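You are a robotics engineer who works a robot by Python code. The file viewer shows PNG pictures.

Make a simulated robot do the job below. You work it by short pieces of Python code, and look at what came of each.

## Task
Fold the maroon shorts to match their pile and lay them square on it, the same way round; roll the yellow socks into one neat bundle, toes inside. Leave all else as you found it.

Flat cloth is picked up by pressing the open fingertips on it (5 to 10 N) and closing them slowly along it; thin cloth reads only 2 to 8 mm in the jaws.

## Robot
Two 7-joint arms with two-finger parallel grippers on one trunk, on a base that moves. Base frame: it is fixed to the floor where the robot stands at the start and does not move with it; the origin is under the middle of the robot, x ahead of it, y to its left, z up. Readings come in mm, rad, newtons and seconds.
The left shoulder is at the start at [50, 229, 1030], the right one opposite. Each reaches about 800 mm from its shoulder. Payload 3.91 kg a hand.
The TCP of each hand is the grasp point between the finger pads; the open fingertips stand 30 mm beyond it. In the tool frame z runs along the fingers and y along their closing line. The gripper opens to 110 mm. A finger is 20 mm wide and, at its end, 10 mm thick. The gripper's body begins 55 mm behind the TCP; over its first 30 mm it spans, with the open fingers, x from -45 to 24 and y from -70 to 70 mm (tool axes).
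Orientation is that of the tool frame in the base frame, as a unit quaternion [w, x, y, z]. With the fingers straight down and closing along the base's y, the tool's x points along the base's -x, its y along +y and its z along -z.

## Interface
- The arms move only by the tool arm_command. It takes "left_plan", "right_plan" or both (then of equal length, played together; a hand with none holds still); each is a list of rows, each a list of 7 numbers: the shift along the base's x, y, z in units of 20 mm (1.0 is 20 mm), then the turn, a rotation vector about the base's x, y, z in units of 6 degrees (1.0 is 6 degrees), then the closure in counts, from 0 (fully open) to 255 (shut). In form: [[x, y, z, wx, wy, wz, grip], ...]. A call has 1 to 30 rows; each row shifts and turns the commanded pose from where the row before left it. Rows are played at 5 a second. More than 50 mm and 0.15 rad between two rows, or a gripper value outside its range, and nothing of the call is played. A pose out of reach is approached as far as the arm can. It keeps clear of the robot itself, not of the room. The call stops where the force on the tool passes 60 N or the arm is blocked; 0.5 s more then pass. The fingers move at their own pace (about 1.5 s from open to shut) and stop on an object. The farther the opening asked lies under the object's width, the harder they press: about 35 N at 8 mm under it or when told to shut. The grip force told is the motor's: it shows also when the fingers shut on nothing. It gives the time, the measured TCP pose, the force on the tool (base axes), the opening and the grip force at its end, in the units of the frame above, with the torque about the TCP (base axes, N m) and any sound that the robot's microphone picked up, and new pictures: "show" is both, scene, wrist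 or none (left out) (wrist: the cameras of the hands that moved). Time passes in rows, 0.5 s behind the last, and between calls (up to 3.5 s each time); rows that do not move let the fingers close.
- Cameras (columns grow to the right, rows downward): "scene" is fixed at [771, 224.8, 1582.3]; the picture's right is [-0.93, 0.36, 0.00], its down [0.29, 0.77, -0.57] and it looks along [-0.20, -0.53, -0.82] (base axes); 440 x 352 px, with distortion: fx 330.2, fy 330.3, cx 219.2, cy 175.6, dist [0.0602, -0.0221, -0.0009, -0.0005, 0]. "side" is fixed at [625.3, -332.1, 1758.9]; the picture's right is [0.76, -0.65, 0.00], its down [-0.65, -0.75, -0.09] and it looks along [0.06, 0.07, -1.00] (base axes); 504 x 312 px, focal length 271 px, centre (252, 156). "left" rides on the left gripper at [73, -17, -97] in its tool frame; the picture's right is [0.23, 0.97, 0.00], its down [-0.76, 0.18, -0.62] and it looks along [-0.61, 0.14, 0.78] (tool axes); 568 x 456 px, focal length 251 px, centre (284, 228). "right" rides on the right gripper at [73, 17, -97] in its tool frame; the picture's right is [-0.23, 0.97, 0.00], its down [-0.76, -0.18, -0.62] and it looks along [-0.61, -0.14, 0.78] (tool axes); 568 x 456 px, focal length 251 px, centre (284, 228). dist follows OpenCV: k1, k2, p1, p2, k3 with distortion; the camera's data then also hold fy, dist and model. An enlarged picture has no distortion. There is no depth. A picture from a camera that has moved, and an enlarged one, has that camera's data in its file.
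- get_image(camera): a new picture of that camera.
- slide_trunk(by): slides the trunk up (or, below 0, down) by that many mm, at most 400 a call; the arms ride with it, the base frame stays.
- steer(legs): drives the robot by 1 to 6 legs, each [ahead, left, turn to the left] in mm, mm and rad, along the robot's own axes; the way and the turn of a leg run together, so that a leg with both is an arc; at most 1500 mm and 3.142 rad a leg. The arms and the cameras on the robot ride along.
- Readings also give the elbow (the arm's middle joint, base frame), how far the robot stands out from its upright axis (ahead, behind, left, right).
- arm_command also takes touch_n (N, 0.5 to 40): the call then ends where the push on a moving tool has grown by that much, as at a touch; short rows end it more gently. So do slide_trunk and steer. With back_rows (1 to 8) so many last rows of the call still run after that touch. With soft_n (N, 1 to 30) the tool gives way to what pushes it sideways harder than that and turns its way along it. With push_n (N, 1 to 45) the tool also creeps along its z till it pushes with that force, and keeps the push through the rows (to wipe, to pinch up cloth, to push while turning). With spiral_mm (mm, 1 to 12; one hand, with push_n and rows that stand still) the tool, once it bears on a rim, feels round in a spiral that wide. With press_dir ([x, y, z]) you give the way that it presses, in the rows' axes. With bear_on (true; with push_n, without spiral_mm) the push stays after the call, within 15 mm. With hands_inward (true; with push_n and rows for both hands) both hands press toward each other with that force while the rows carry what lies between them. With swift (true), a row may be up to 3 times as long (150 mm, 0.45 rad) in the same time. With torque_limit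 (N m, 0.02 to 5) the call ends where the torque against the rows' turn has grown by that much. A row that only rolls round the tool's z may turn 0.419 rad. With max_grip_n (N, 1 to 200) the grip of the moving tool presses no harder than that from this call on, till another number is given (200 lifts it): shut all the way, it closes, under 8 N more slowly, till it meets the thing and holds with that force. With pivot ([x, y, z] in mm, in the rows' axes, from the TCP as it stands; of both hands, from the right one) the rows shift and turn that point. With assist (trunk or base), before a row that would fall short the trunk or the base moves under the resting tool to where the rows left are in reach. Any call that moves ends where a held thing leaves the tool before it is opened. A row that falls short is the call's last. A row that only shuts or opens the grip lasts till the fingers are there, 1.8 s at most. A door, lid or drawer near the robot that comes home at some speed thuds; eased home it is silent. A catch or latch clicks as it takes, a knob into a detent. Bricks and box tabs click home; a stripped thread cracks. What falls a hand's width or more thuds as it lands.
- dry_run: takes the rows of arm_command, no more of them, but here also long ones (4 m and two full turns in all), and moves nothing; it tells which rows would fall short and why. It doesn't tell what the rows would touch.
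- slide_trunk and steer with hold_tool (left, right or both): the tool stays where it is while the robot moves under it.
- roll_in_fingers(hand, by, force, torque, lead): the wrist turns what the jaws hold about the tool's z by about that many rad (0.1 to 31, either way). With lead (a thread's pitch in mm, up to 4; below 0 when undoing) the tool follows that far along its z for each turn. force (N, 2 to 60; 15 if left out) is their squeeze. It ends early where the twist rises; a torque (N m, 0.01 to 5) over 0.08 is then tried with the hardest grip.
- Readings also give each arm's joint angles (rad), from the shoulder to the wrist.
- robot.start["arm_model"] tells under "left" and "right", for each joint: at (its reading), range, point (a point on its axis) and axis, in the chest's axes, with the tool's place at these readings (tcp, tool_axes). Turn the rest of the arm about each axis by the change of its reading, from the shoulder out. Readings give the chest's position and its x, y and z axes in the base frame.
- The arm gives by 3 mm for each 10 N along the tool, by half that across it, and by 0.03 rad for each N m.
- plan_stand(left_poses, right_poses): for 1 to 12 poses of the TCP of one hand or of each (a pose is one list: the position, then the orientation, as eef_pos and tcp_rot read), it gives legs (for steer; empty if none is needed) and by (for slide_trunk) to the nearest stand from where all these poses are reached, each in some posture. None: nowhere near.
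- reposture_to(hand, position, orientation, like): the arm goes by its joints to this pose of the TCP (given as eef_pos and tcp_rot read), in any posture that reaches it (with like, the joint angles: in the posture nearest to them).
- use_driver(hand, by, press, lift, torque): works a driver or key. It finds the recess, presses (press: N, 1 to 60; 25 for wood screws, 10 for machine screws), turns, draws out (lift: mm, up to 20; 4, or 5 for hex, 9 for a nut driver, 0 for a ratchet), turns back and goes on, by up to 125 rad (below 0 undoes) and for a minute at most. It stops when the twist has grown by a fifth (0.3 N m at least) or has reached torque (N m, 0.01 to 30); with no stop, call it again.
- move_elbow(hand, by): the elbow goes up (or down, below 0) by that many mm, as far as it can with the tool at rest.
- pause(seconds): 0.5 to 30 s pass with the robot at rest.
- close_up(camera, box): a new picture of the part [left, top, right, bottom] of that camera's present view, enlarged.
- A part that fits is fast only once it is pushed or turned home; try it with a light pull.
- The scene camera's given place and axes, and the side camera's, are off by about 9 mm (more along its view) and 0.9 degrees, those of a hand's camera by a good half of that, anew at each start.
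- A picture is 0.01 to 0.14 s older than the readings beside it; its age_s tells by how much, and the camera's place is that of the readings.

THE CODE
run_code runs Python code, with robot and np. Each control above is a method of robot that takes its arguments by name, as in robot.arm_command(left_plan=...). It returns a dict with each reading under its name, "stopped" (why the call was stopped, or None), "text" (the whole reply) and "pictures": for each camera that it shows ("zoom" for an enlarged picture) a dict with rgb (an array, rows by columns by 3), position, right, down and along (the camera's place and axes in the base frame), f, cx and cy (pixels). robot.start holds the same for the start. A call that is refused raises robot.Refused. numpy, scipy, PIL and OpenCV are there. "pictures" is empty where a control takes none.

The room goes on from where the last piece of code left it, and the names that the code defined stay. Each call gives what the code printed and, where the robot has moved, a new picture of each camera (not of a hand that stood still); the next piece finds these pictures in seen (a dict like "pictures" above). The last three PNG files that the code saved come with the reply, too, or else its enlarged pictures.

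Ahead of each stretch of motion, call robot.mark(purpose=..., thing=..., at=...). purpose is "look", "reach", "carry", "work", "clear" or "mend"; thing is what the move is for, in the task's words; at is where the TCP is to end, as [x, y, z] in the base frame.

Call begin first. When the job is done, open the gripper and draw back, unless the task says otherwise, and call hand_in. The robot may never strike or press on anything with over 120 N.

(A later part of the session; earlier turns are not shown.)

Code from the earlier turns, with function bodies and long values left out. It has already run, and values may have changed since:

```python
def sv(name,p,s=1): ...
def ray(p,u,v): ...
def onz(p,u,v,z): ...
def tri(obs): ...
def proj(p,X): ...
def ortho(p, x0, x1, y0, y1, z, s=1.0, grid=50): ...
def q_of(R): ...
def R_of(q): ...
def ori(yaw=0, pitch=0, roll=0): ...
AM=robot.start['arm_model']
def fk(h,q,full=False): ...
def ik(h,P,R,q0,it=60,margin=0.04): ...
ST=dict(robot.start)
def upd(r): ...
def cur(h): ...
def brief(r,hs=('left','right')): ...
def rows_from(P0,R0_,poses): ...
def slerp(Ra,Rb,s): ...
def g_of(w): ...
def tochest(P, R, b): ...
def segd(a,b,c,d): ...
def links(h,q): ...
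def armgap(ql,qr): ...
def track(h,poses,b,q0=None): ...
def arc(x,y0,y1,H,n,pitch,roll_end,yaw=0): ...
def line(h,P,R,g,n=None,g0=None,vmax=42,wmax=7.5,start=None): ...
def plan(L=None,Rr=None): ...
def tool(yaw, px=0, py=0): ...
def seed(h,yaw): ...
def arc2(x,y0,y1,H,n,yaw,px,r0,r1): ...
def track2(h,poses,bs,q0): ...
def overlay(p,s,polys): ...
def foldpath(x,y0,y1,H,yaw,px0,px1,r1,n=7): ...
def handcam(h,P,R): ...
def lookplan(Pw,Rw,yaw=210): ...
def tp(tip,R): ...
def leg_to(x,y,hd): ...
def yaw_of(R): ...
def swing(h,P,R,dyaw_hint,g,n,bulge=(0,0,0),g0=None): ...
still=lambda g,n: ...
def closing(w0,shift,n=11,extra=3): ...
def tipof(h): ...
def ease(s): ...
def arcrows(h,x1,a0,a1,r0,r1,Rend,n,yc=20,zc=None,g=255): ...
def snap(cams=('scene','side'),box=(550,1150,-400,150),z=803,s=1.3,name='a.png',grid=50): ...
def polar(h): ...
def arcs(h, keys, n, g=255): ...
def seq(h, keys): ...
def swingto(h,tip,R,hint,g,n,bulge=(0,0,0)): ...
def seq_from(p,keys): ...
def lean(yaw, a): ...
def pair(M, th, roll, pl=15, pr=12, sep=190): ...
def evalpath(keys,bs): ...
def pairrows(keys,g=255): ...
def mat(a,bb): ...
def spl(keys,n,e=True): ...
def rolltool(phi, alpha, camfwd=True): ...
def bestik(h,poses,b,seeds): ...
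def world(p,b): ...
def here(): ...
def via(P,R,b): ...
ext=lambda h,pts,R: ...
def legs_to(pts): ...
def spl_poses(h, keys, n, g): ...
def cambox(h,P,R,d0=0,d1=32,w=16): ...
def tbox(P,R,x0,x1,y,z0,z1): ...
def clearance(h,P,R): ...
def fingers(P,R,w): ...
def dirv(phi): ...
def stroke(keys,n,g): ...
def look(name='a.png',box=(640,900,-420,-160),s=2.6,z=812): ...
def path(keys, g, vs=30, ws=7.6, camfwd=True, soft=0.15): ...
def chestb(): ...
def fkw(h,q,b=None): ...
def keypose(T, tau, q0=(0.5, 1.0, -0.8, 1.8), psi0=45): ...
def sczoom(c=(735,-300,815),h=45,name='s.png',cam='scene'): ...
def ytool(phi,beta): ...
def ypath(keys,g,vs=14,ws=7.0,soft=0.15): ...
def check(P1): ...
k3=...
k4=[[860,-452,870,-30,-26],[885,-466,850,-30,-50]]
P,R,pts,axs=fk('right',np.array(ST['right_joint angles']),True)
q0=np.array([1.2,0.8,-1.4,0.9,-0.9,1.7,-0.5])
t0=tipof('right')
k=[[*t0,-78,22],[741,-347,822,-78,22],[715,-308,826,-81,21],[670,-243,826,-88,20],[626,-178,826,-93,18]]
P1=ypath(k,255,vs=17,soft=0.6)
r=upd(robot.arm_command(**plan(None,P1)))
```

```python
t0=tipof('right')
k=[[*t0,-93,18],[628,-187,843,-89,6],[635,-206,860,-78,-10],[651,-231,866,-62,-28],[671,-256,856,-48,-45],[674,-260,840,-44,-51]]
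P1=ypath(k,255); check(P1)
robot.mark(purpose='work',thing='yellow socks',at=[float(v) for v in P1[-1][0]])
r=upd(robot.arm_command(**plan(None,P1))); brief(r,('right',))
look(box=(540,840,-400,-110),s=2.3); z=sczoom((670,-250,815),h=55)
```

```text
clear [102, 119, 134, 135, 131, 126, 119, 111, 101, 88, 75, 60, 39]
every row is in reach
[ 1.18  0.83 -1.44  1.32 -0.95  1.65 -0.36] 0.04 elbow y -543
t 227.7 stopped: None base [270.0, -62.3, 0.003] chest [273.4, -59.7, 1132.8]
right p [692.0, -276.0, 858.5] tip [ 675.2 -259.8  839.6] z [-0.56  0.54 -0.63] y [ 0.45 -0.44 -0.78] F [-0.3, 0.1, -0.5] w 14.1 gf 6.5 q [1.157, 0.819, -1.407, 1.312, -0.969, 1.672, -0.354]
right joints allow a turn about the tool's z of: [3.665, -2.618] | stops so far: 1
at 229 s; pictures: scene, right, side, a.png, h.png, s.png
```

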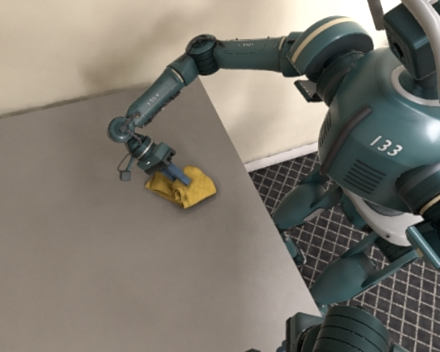

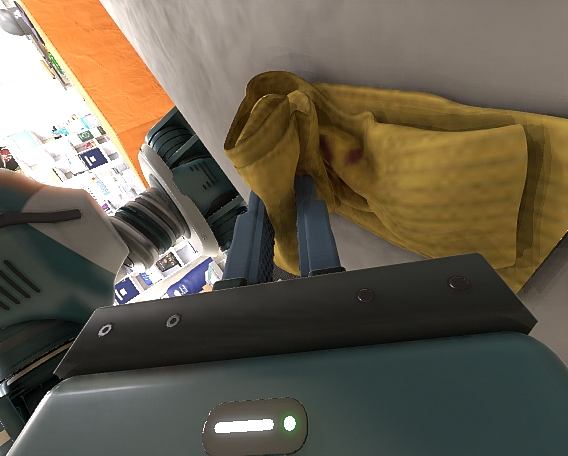

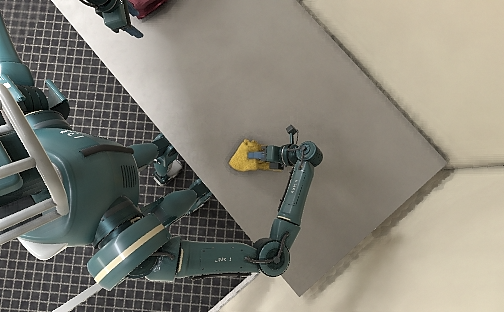

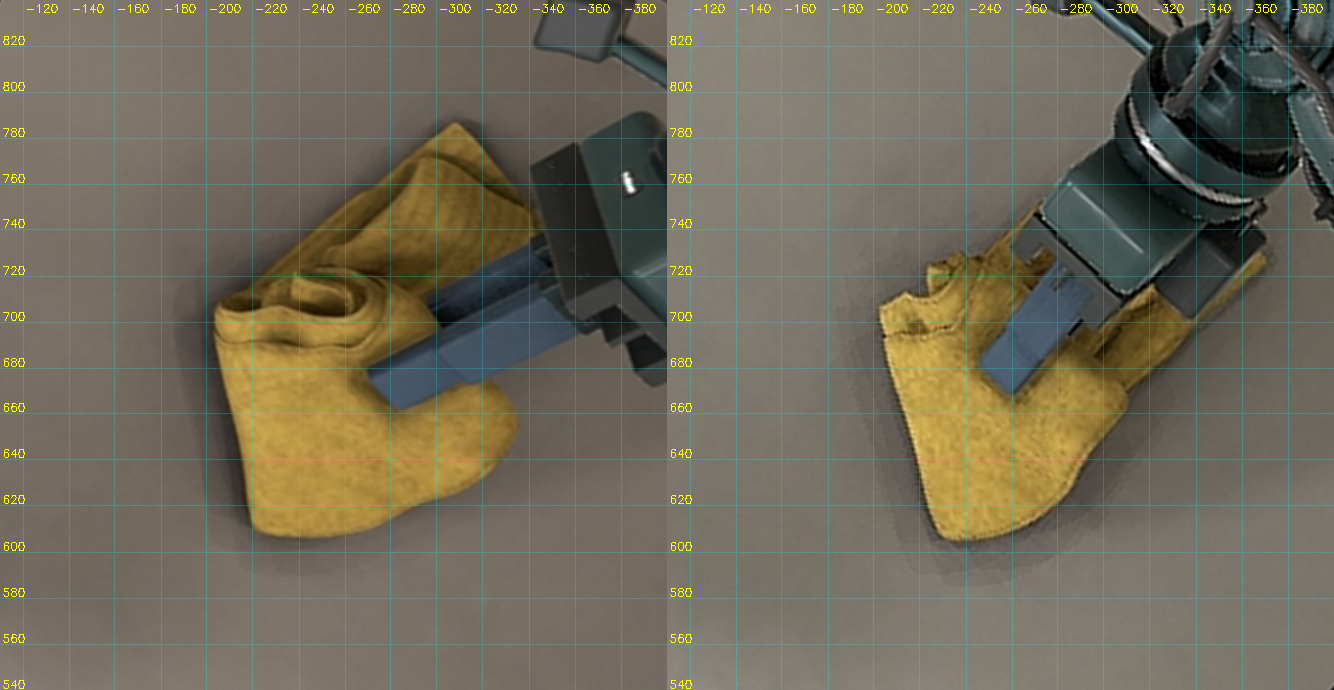

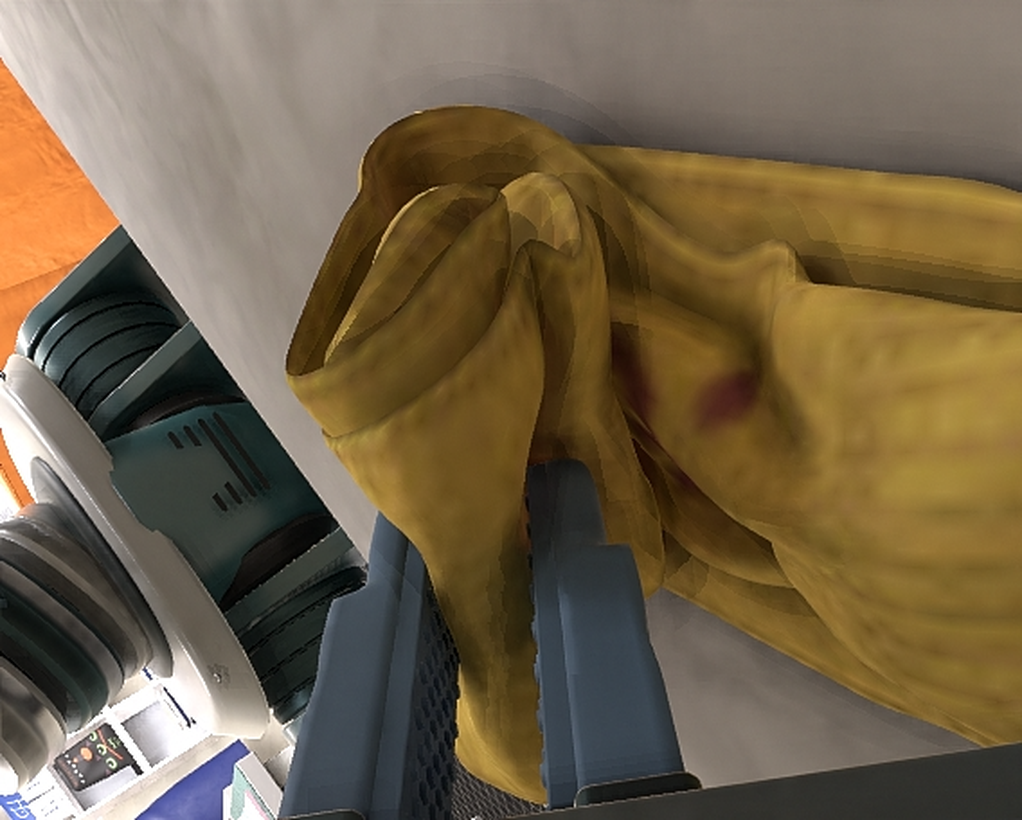

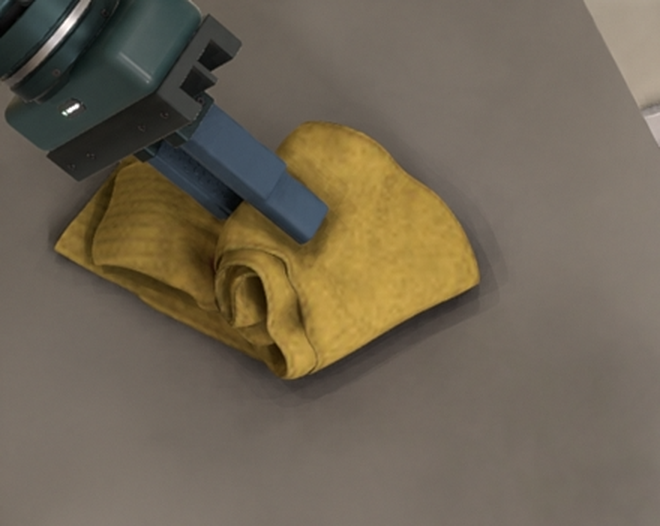

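```python
t0=tipof('right'); Ra=ytool(-44,-51); d=np.array([np.cos(np.radians(-44)),np.sin(np.radians(-44)),0])
P1=[tp(t0+[0,0,1],Ra)+(g_of(24),),tp(t0+[0,0,3],Ra)+(g_of(38),),tp(t0+[0,0,6],Ra)+(g_of(50),),tp(t0+d*2+[0,0,8],Ra)+(g_of(52),),tp(t0+d*8+[0,0,10],ytool(-44,-49))+(g_of(52),),tp(t0+d*17+[0,0,13],ytool(-44,-45))+(g_of(52),),tp(t0+d*26+[0,0,19],ytool(-44,-40))+(g_of(52),),tp(t0+d*32+[0,0,32],ytool(-45,-33))+(g_of(54),),tp(t0+d*33+[0,0,46],ytool(-47,-26))+(g_of(58),)]
check(P1)
robot.mark(purpose='clear',thing='yellow socks',at=[float(v) for v in P1[-1][0]])
r=upd(robot.arm_command(**plan(None,P1))); brief(r,('right',))
look(box=(560,820,-400,-160),s=2.7,z=820); z=sczoom((670,-250,815),h=55)
```

```text
clear [40, 42, 45, 47, 53, 63, 79, 105, 131]
every row is in reach
[ 1.35  0.94 -1.43  1.63 -1.25  1.58 -0.07] 0.12 elbow y -527
t 231.2 stopped: None base [270.0, -62.3, 0.003] chest [272.6, -61.3, 1133.4]
right p [708.1, -293.4, 912.4] tip [ 699.2 -283.7  885.5] z [-0.3   0.32 -0.9 ] y [ 0.61 -0.66 -0.44] F [0.7, 0.5, -0.9] w 57.1 gf 0.1 q [1.365, 0.941, -1.445, 1.621, -1.239, 1.569, -0.08]
right joints allow a turn about the tool's z of: [3.142, -2.967] | stops so far: 1
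at 231 s; pictures: scene, right, side, a.png, h.png, s.png
```

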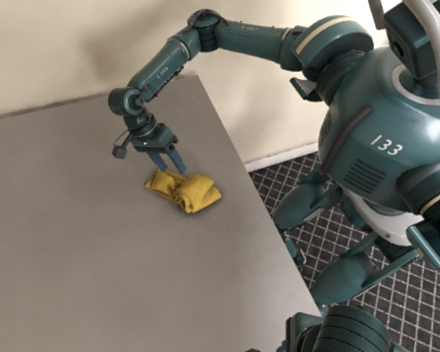

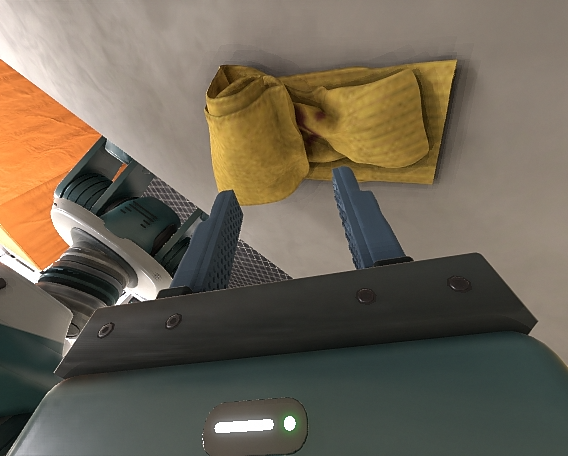

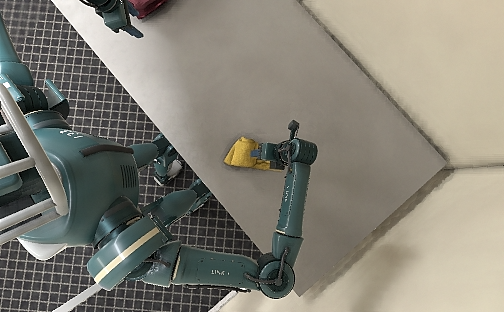

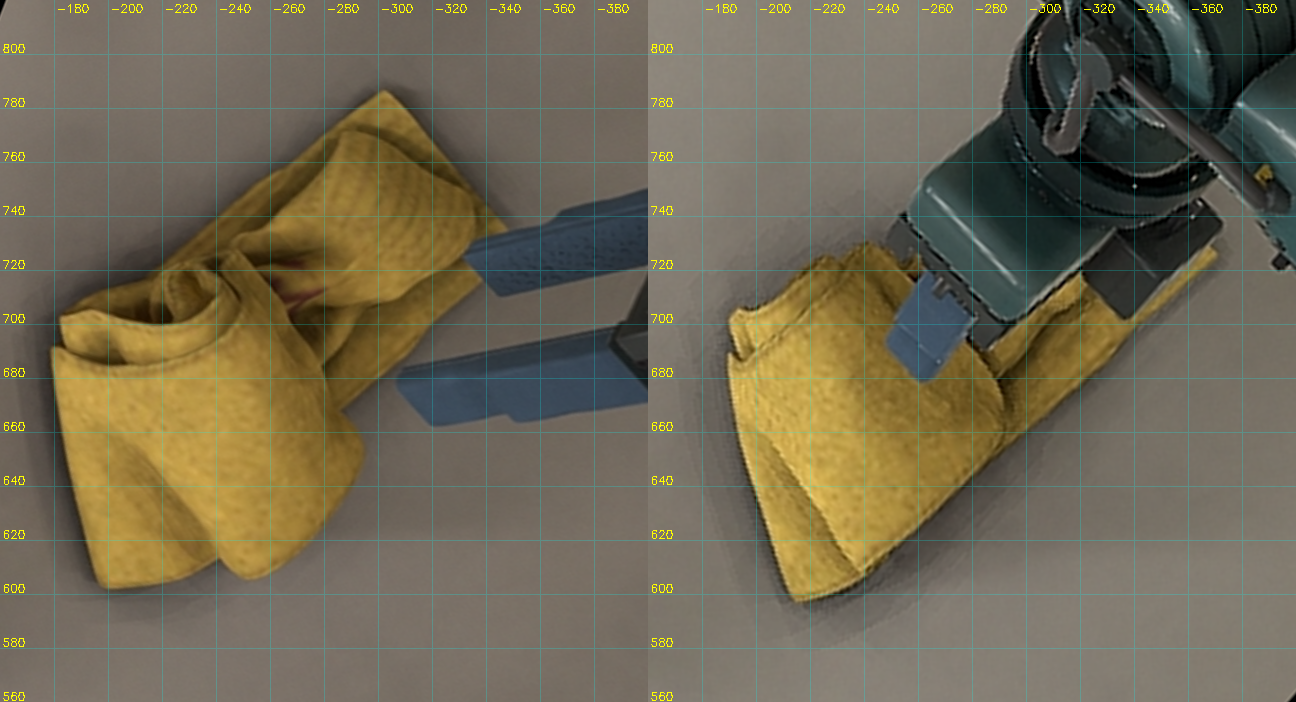

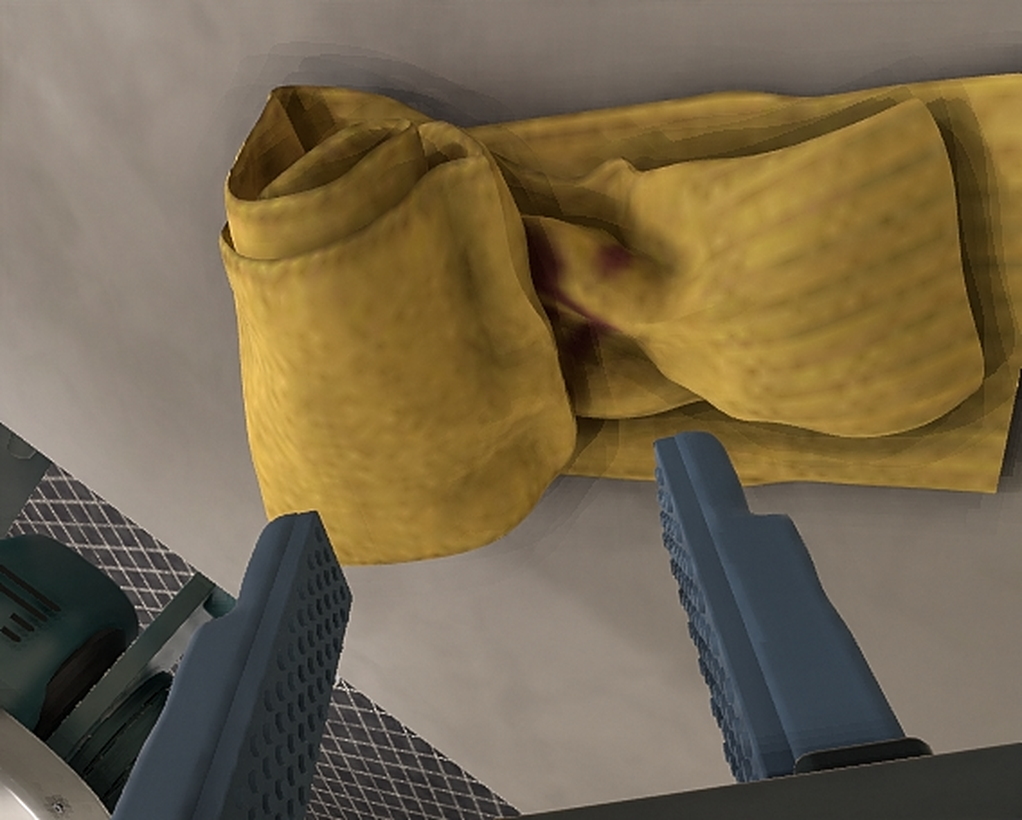

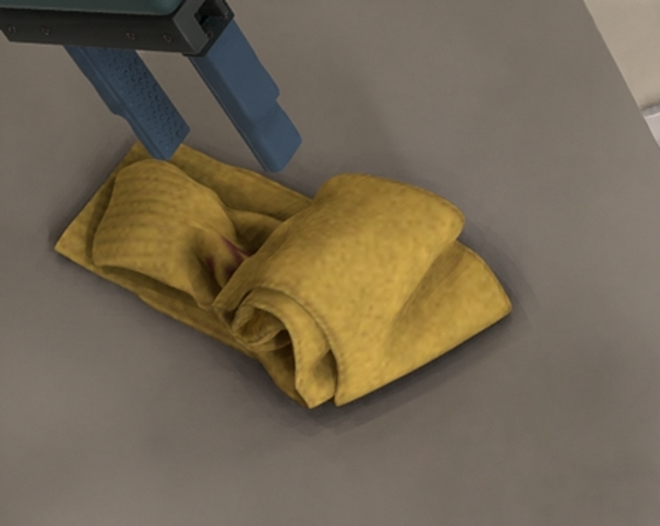

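```python
tn=lambda t,n,z:[0.7071*(t+n),0.7071*(n-t),z]
t0=tipof('right')
k=[[*t0,-47,-26],[*tn(668,300,896),-50,-8],[*tn(628,303,880),-53,12],[*tn(617,303,845),-53,20],[*tn(618,303,819.5),-53,20]]
P1=ypath(k,g_of(76),vs=16,soft=0.4); check(P1)
robot.mark(purpose='reach',thing='yellow socks',at=[float(v) for v in P1[-1][0]])
r=upd(robot.arm_command(**plan(None,P1))); brief(r,('right',))
a=robot.close_up(camera='right',box=[140,20,460,280])['pictures']['zoom']; sv('g.png',a,1.6)
z=sczoom((670,-250,815),h=55)
```

```text
clear [143, 155, 166, 175, 171, 153, 134, 112, 97, 85, 75]
every row is in reach
[ 1.41  0.63 -1.78  2.14 -2.07  1.66  0.92] 0.2 elbow y -530
t 234.2 stopped: None base [270.0, -62.3, 0.003] chest [272.0, -60.1, 1133.1]
right p [641.8, -213.3, 849.3] tip [ 648.  -221.6  821.1] z [ 0.21 -0.28 -0.94] y [ 0.56 -0.75  0.34] F [-0.7, -0.2, -0.3] w 76.2 gf 0.0 q [1.407, 0.628, -1.778, 2.145, -2.065, 1.672, 0.927]
right joints allow a turn about the tool's z of: [2.269, -4.014] | stops so far: 1
at 234 s; pictures: scene, right, side, g.png, s.png
```

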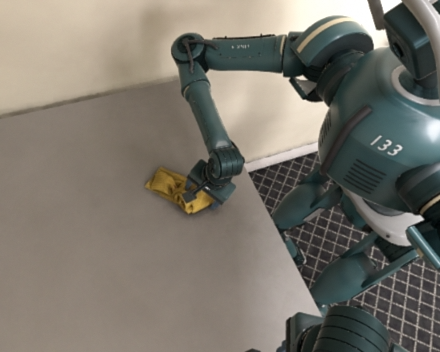

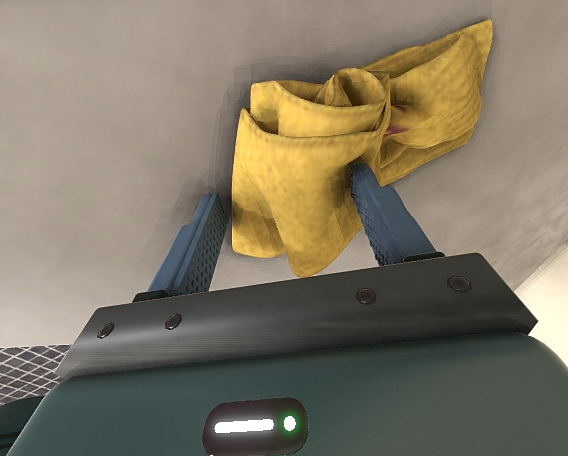

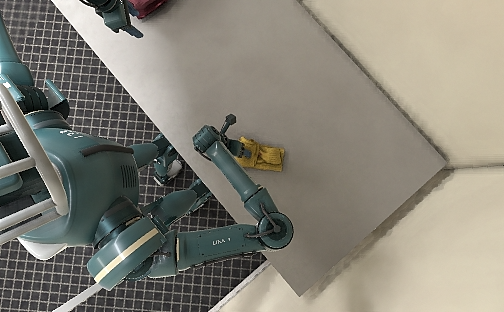

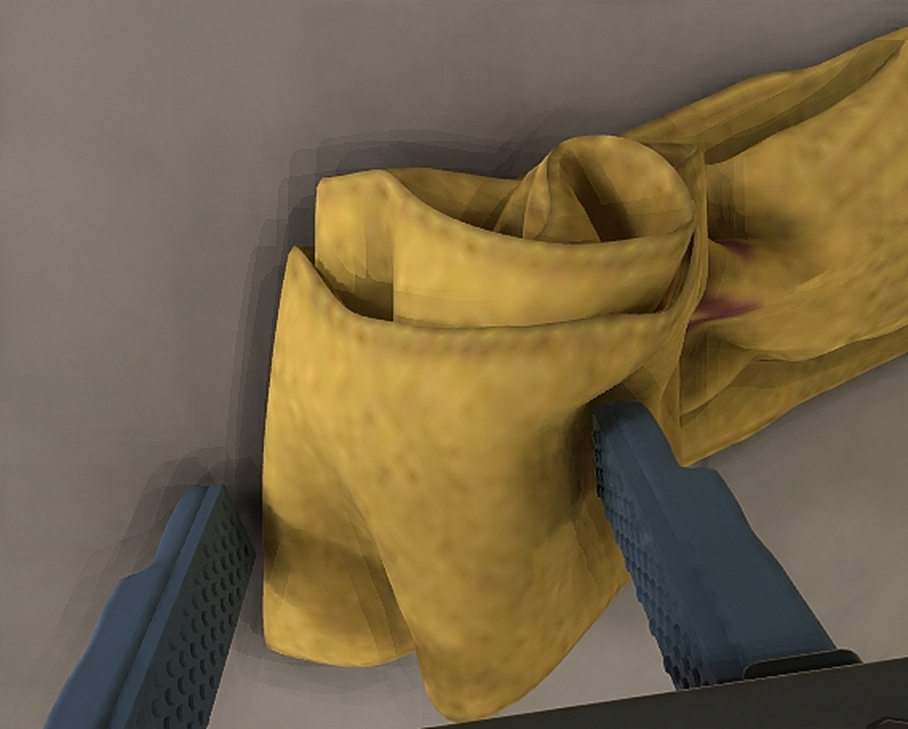

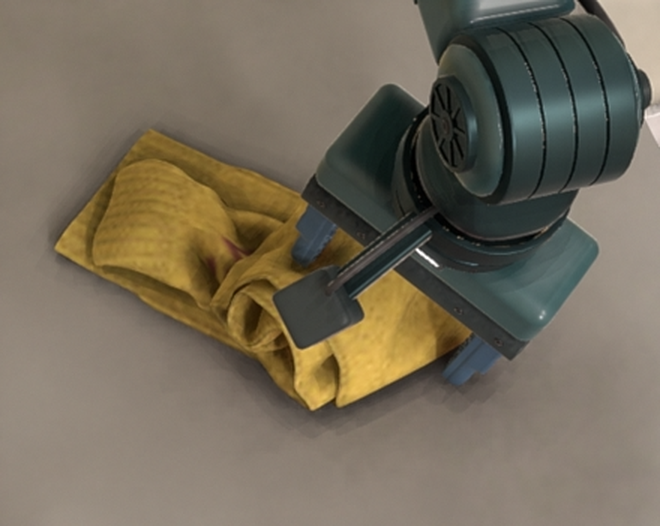

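```python
t0=tipof('right'); t1=np.array(tn(633,302,817)); n=10; P1=[]
for i in range(1,n+1):
    u=i/n
    p=t0+(t1-t0)*u; p[2]=t0[2]+(t1[2]-t0[2])*min(1,2.2*u)+(1.5*np.sin(np.pi*u))
    b=20+12*u; w=76+(20-76)*u
    P1.append(tp(p,ytool(-53,b))+(g_of(w),)); print(round(p[2]-(w/2+10)*np.sin(np.radians(b)),1),end=' ')
P1+=[P1[-1]]*1
robot.mark(purpose='work',thing='yellow socks',at=[float(v) for v in P1[-1][0]])
r=upd(robot.arm_command(**plan(None,P1),max_grip_n=8)); brief(r,('right',))
a=robot.close_up(camera='right',box=[140,20,460,280])['pictures']['zoom']; sv('g.png',a,1.6)
z=sczoom((670,-250,815),h=55)
```

```text
804.3 804.0 803.8 803.5 803.6 804.2 804.7 805.2 805.8 806.4 t 236.9 stopped: None base [270.0, -62.3, 0.003] chest [272.0, -60.0, 1133.0]
right p [651.8, -221.3, 841.6] tip [ 661.3 -234.1  816.2] z [ 0.32 -0.43 -0.85] y [ 0.51 -0.68  0.53] F [-0.3, -0.8, 0.8] w 37.7 gf 0.1 q [1.41, 0.536, -1.871, 2.112, -2.194, 1.796, 0.995]
right joints allow a turn about the tool's z of: [2.094, -4.189] | stops so far: 1
at 238 s; pictures: scene, right, side, g.png, s.png
```

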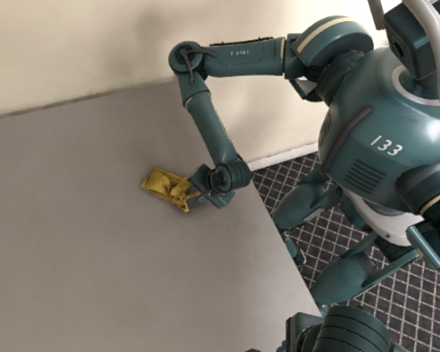

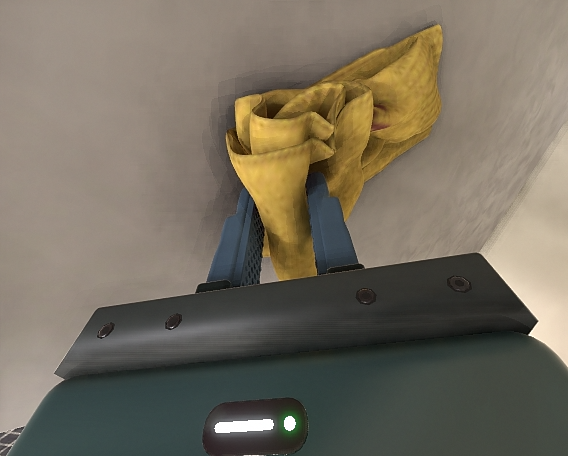

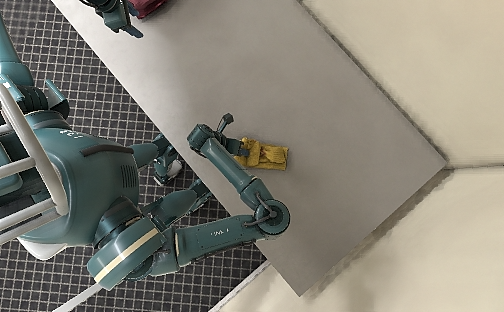

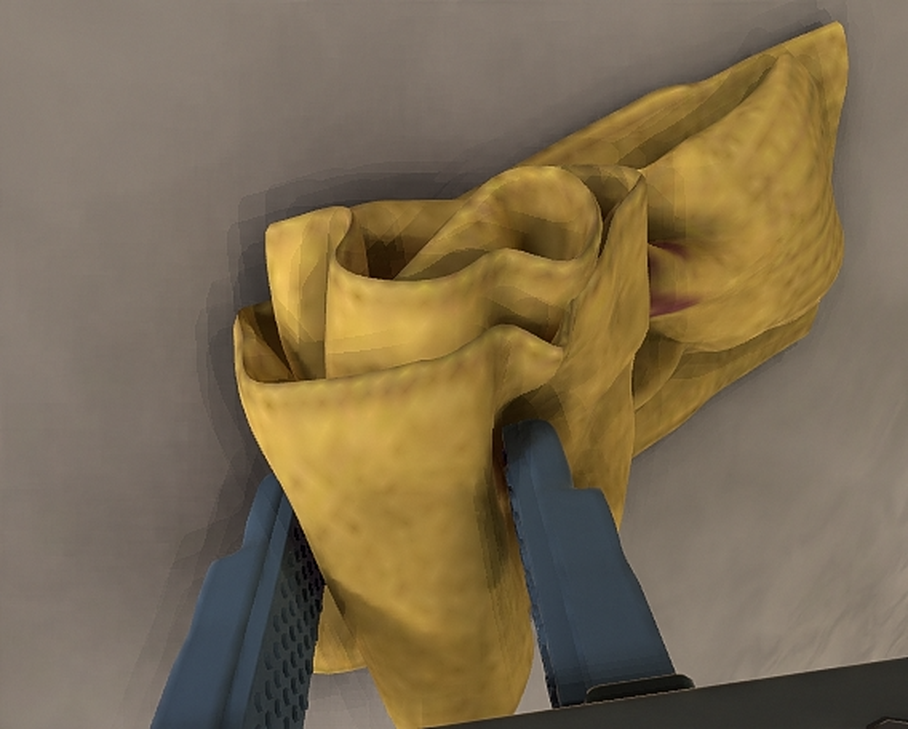

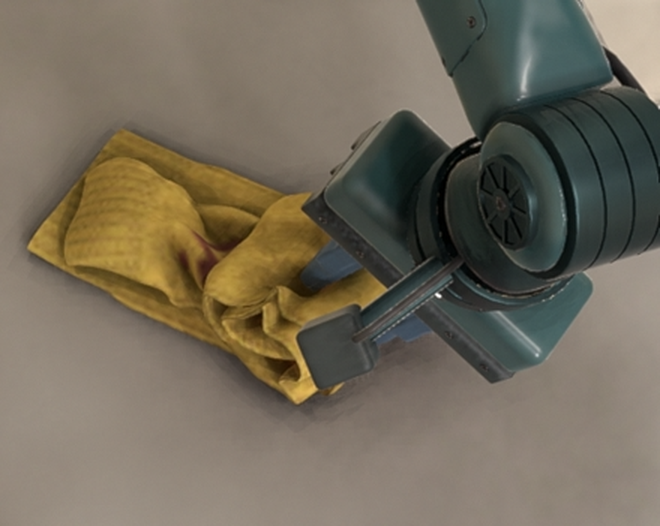

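```python
r=robot.get_image(camera='right'); print(r['text'][:600])
look(box=(560,820,-400,-160),s=2.7,z=806)
```

```text
taken
at 239 s; pictures: a.png, h.png
```

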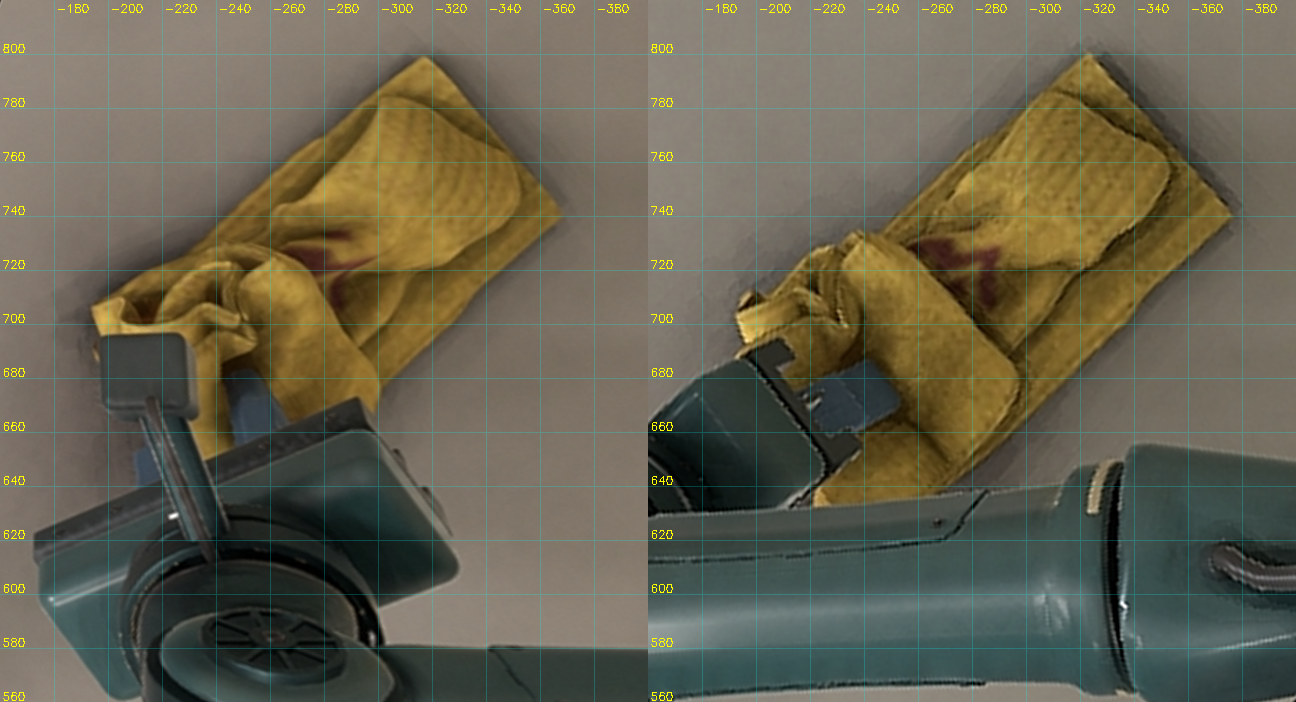

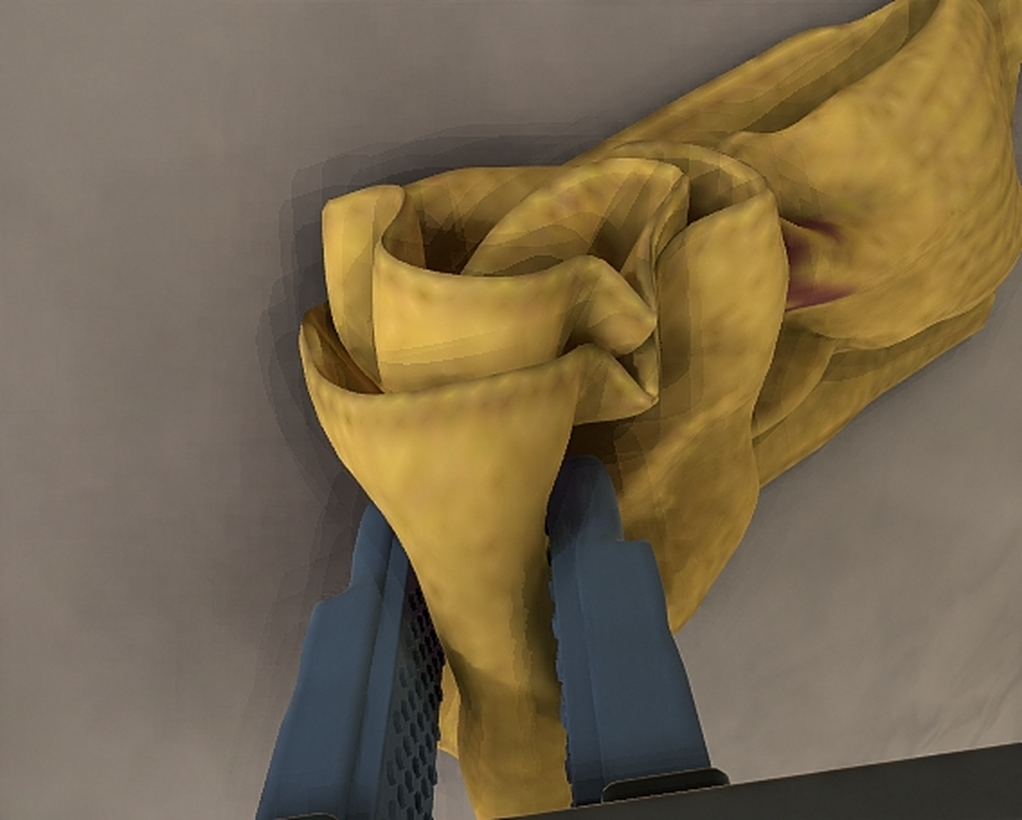

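```python
t0=tipof('right')
k=[[*t0,-53,32],[*tn(643,302,840),-52,18],[*tn(665,301,860),-50,-3],[*tn(698,300,868),-48,-25],[*tn(732,299,860),-46,-44],[*tn(742,299,846),-45,-51]]
P1=[tp(t0,cur('right')[1])+(255,)]*2+ypath(k,255); check(P1)
robot.mark(purpose='work',thing='yellow socks',at=[float(v) for v in P1[-1][0]])
r=upd(robot.arm_command(**plan(None,P1))); brief(r,('right',))
look(box=(600,860,-420,-180),s=2.7,z=820); z=sczoom((720,-300,820),h=55)
```

```text
clear [51, 51, 72, 93, 111, 128, 143, 138, 131, 122, 110, 96, 80, 65, 45]
every row is in reach
[ 1.27  0.67 -1.5   0.84 -0.95  1.85 -0.59] 0.1 elbow y -526
t 242.5 stopped: None base [269.9, -62.3, 0.003] chest [272.1, -60.1, 1133.1]
right p [753.4, -330.9, 865.2] tip [ 736.9 -314.4  846.3] z [-0.55  0.55 -0.63] y [ 0.45 -0.45 -0.78] F [0.2, 1.3, -0.6] w 15.5 gf 7.1 q [1.253, 0.665, -1.454, 0.834, -0.977, 1.869, -0.588]
right joints allow a turn about the tool's z of: [3.84, -2.443] | stops so far: 1
at 243 s; pictures: scene, right, side, a.png, h.png, s.png
```

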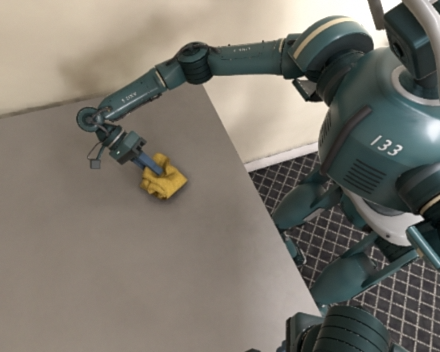

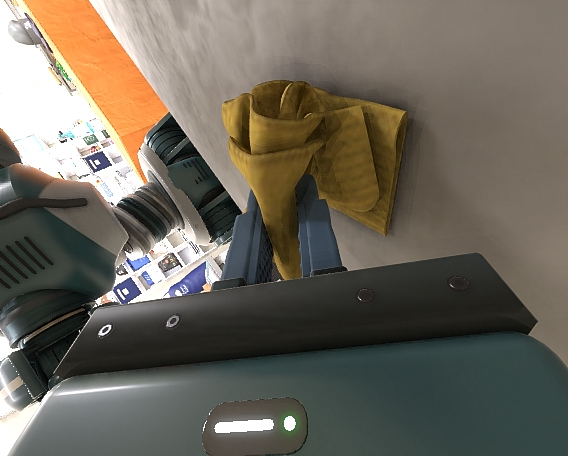

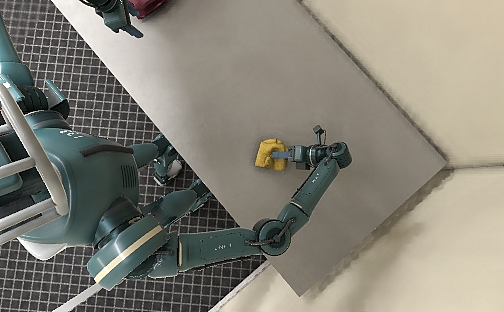

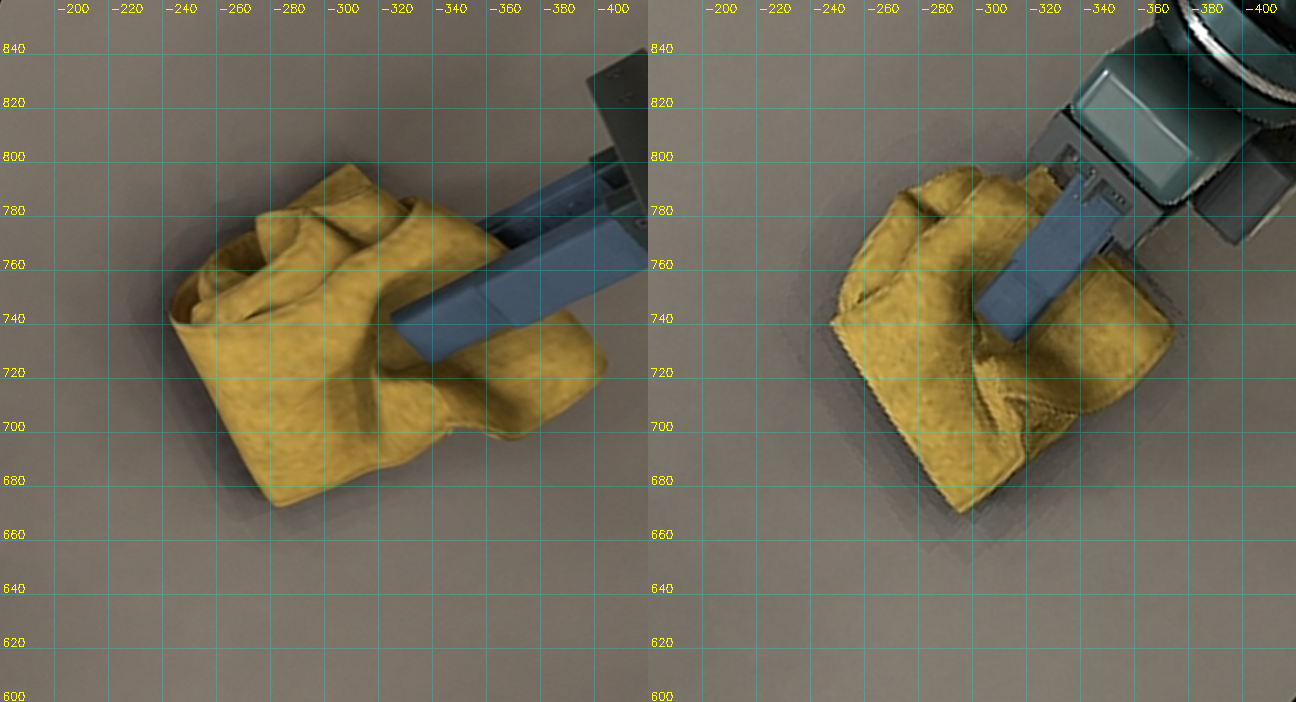

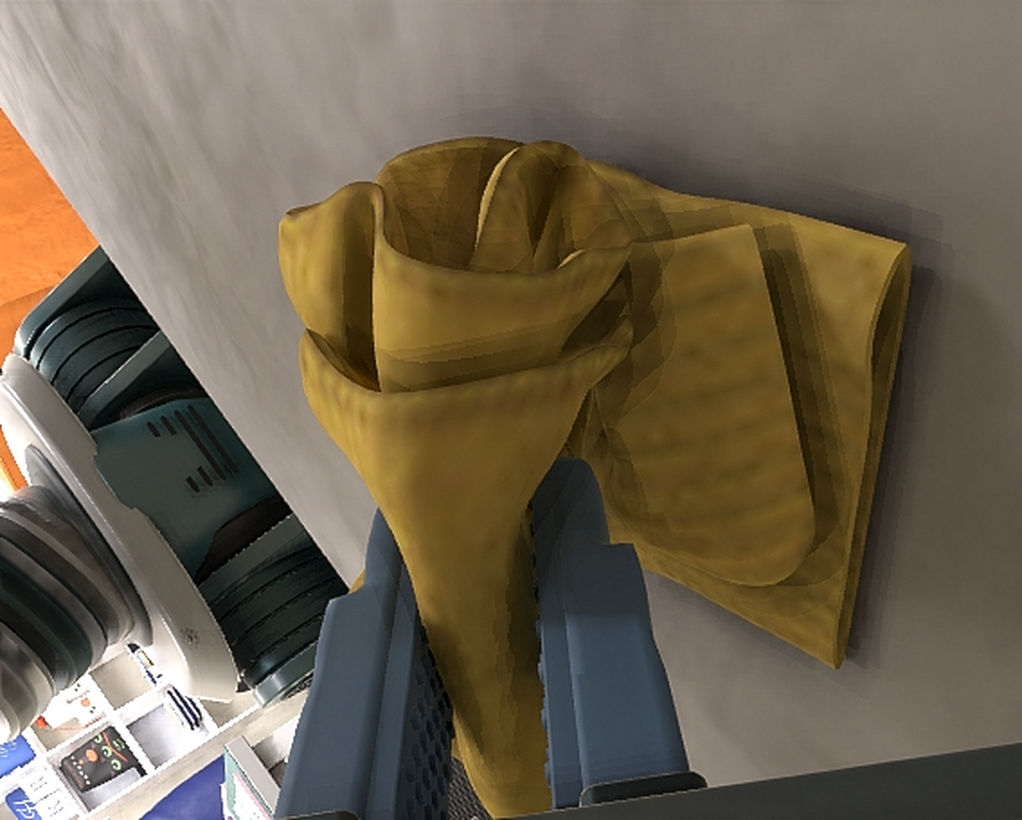

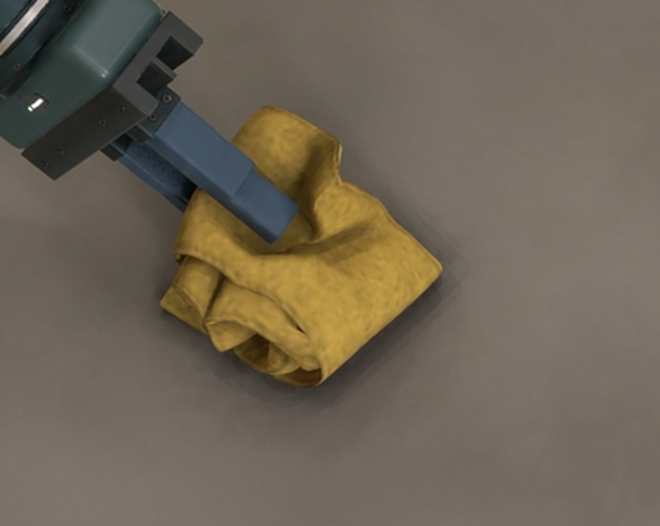

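```python
t0=tipof('right'); Ra=ytool(-45,-51); d=np.array([0.7071,-0.7071,0]); t1=t0+d*10+[0,0,-4]
P1=[tp((t0+t1)/2,Ra)+(255,),tp(t1,Ra)+(255,),tp(t1+[0,0,1],Ra)+(g_of(26),),tp(t1+[0,0,2],Ra)+(g_of(42),),tp(t1+[0,0,4],Ra)+(g_of(56),),tp(t1+d*1+[0,0,7],Ra)+(g_of(62),),tp(t1+d*6+[0,0,9],ytool(-45,-47))+(g_of(66),),tp(t1+d*14+[0,0,12],ytool(-45,-41))+(g_of(70),),tp(t1+d*22+[0,0,18],ytool(-45,-34))+(g_of(74),),tp(t1+d*27+[0,0,31],ytool(-46,-27))+(g_of(78),),tp(t1+d*26+[0,0,46],ytool(-47,-20))+(g_of(82),)]
check(P1)
```

```text
clear [43, 41, 42, 43, 45, 48, 58, 72, 92, 117, 144]
every row is in reach
[ 1.46  0.87 -1.52  1.34 -1.3   1.62 -0.28] 0.03 elbow y -512
at 243 s; pictures: scene, side
```

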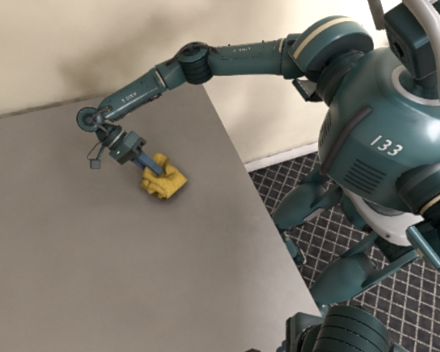

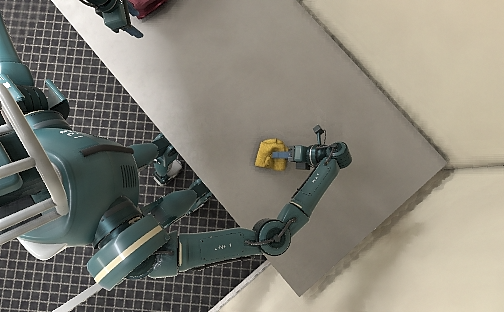

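```python
robot.mark(purpose='clear',thing='yellow socks',at=[float(v) for v in P1[-1][0]])
r=upd(robot.arm_command(**plan(None,P1))); brief(r,('right',))
look(box=(600,860,-420,-180),s=2.7,z=820); z=sczoom((720,-300,820),h=55)
```

```text
t 245.3 stopped: None base [270.0, -62.3, 0.003] chest [273.4, -60.5, 1131.2]
right p [769.3, -345.4, 916.3] tip [ 762.4 -337.8  888.1] z [-0.23  0.25 -0.94] y [ 0.64 -0.69 -0.34] F [-0.2, -0.6, 0.1] w 82.3 gf 0.0 q [1.484, 0.871, -1.553, 1.34, -1.278, 1.602, -0.281]
right joints allow a turn about the tool's z of: [3.316, -2.618] | stops so far: 1
at 245 s; pictures: scene, right, side, a.png, h.png, s.png
```

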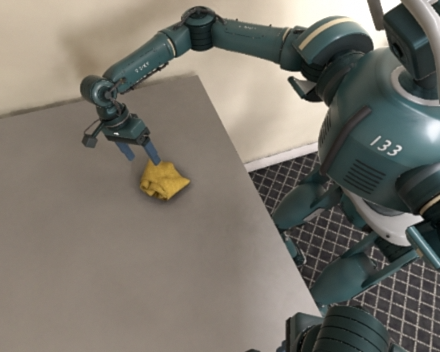

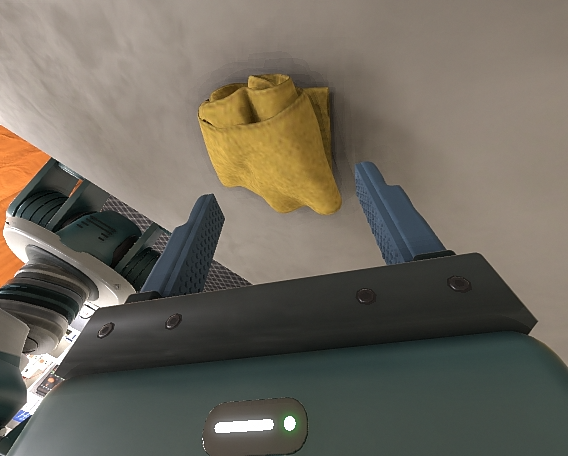

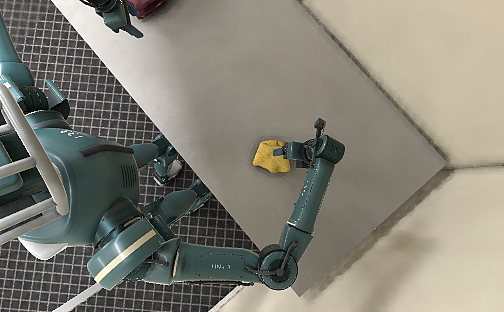

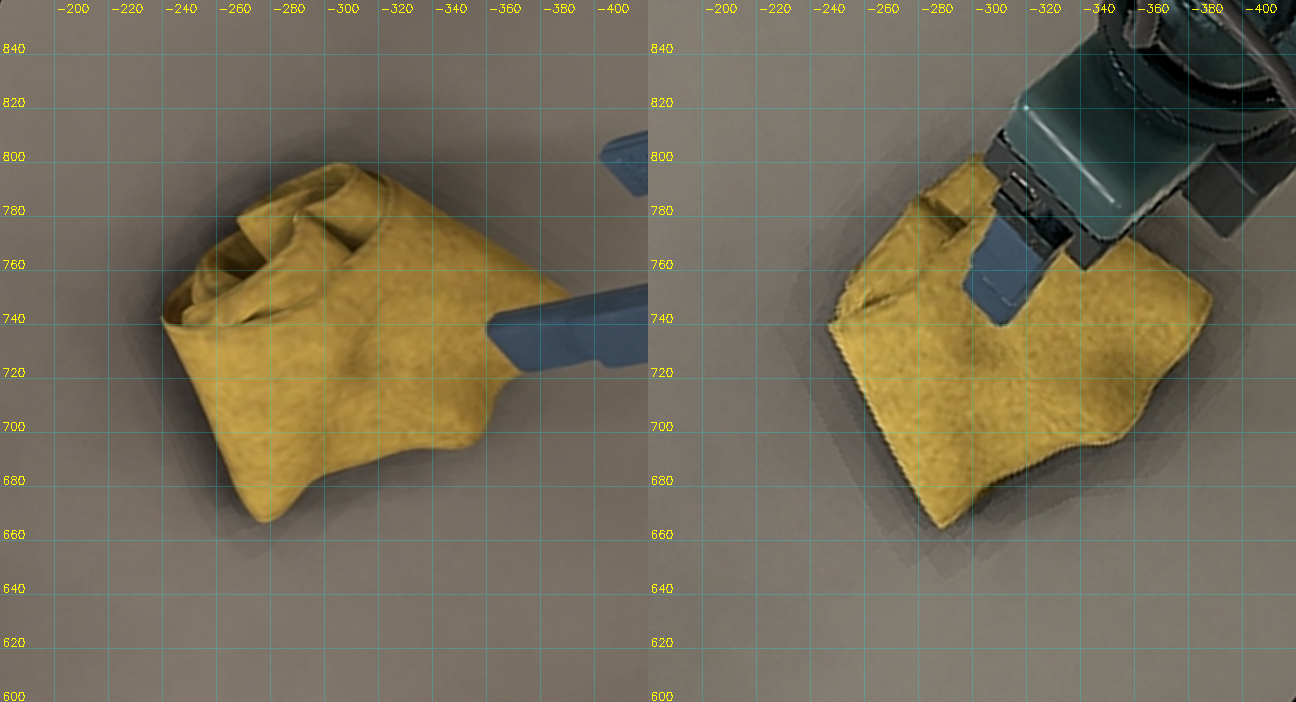

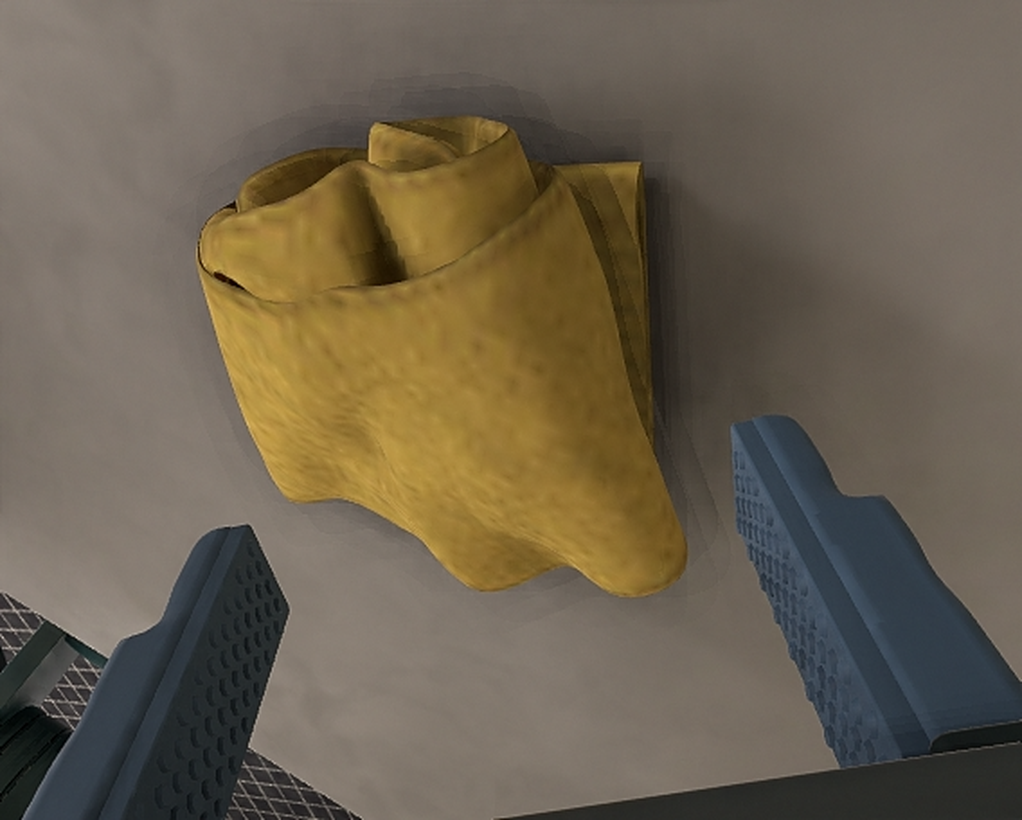

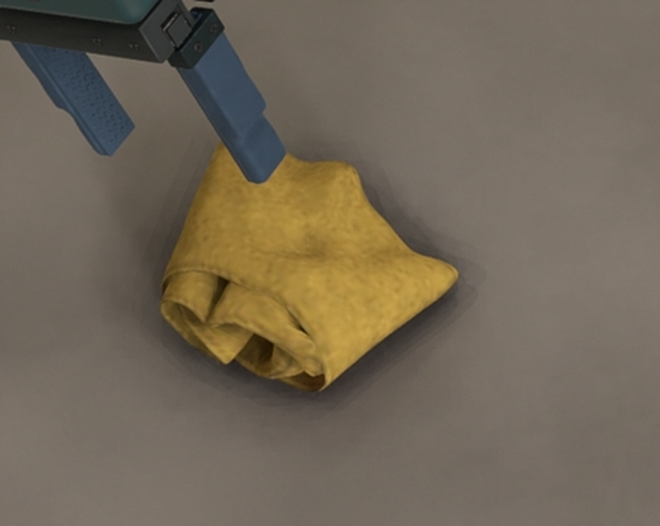

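```python
p=robot.get_image(camera='scene')['pictures']['scene']; u,v=proj(p,np.array([755,-295,825.]))
zs=robot.close_up(camera='scene',box=[int(u-32),int(v-28),int(u+36),int(v+26)])['pictures']['zoom']; sv('s.png',zs,2.2)
zh=robot.close_up(camera='right',box=[185,55,355,225])['pictures']['zoom']; sv('h.png',zh,1.8)
p=robot.get_image(camera='side')['pictures']['side']; u,v=proj(p,np.array([735,-315,830.]))
zd=robot.close_up(camera='side',box=[int(u-40),int(v-28),int(u+44),int(v+28)])['pictures']['zoom']; sv('d.png',zd,2.0)
print(zs['rgb'].shape,zh['rgb'].shape,zd['rgb'].shape)
```

```text
(351, 440, 3) (456, 568, 3) (312, 504, 3)
at 245 s; pictures: s.png, h.png, d.png
```

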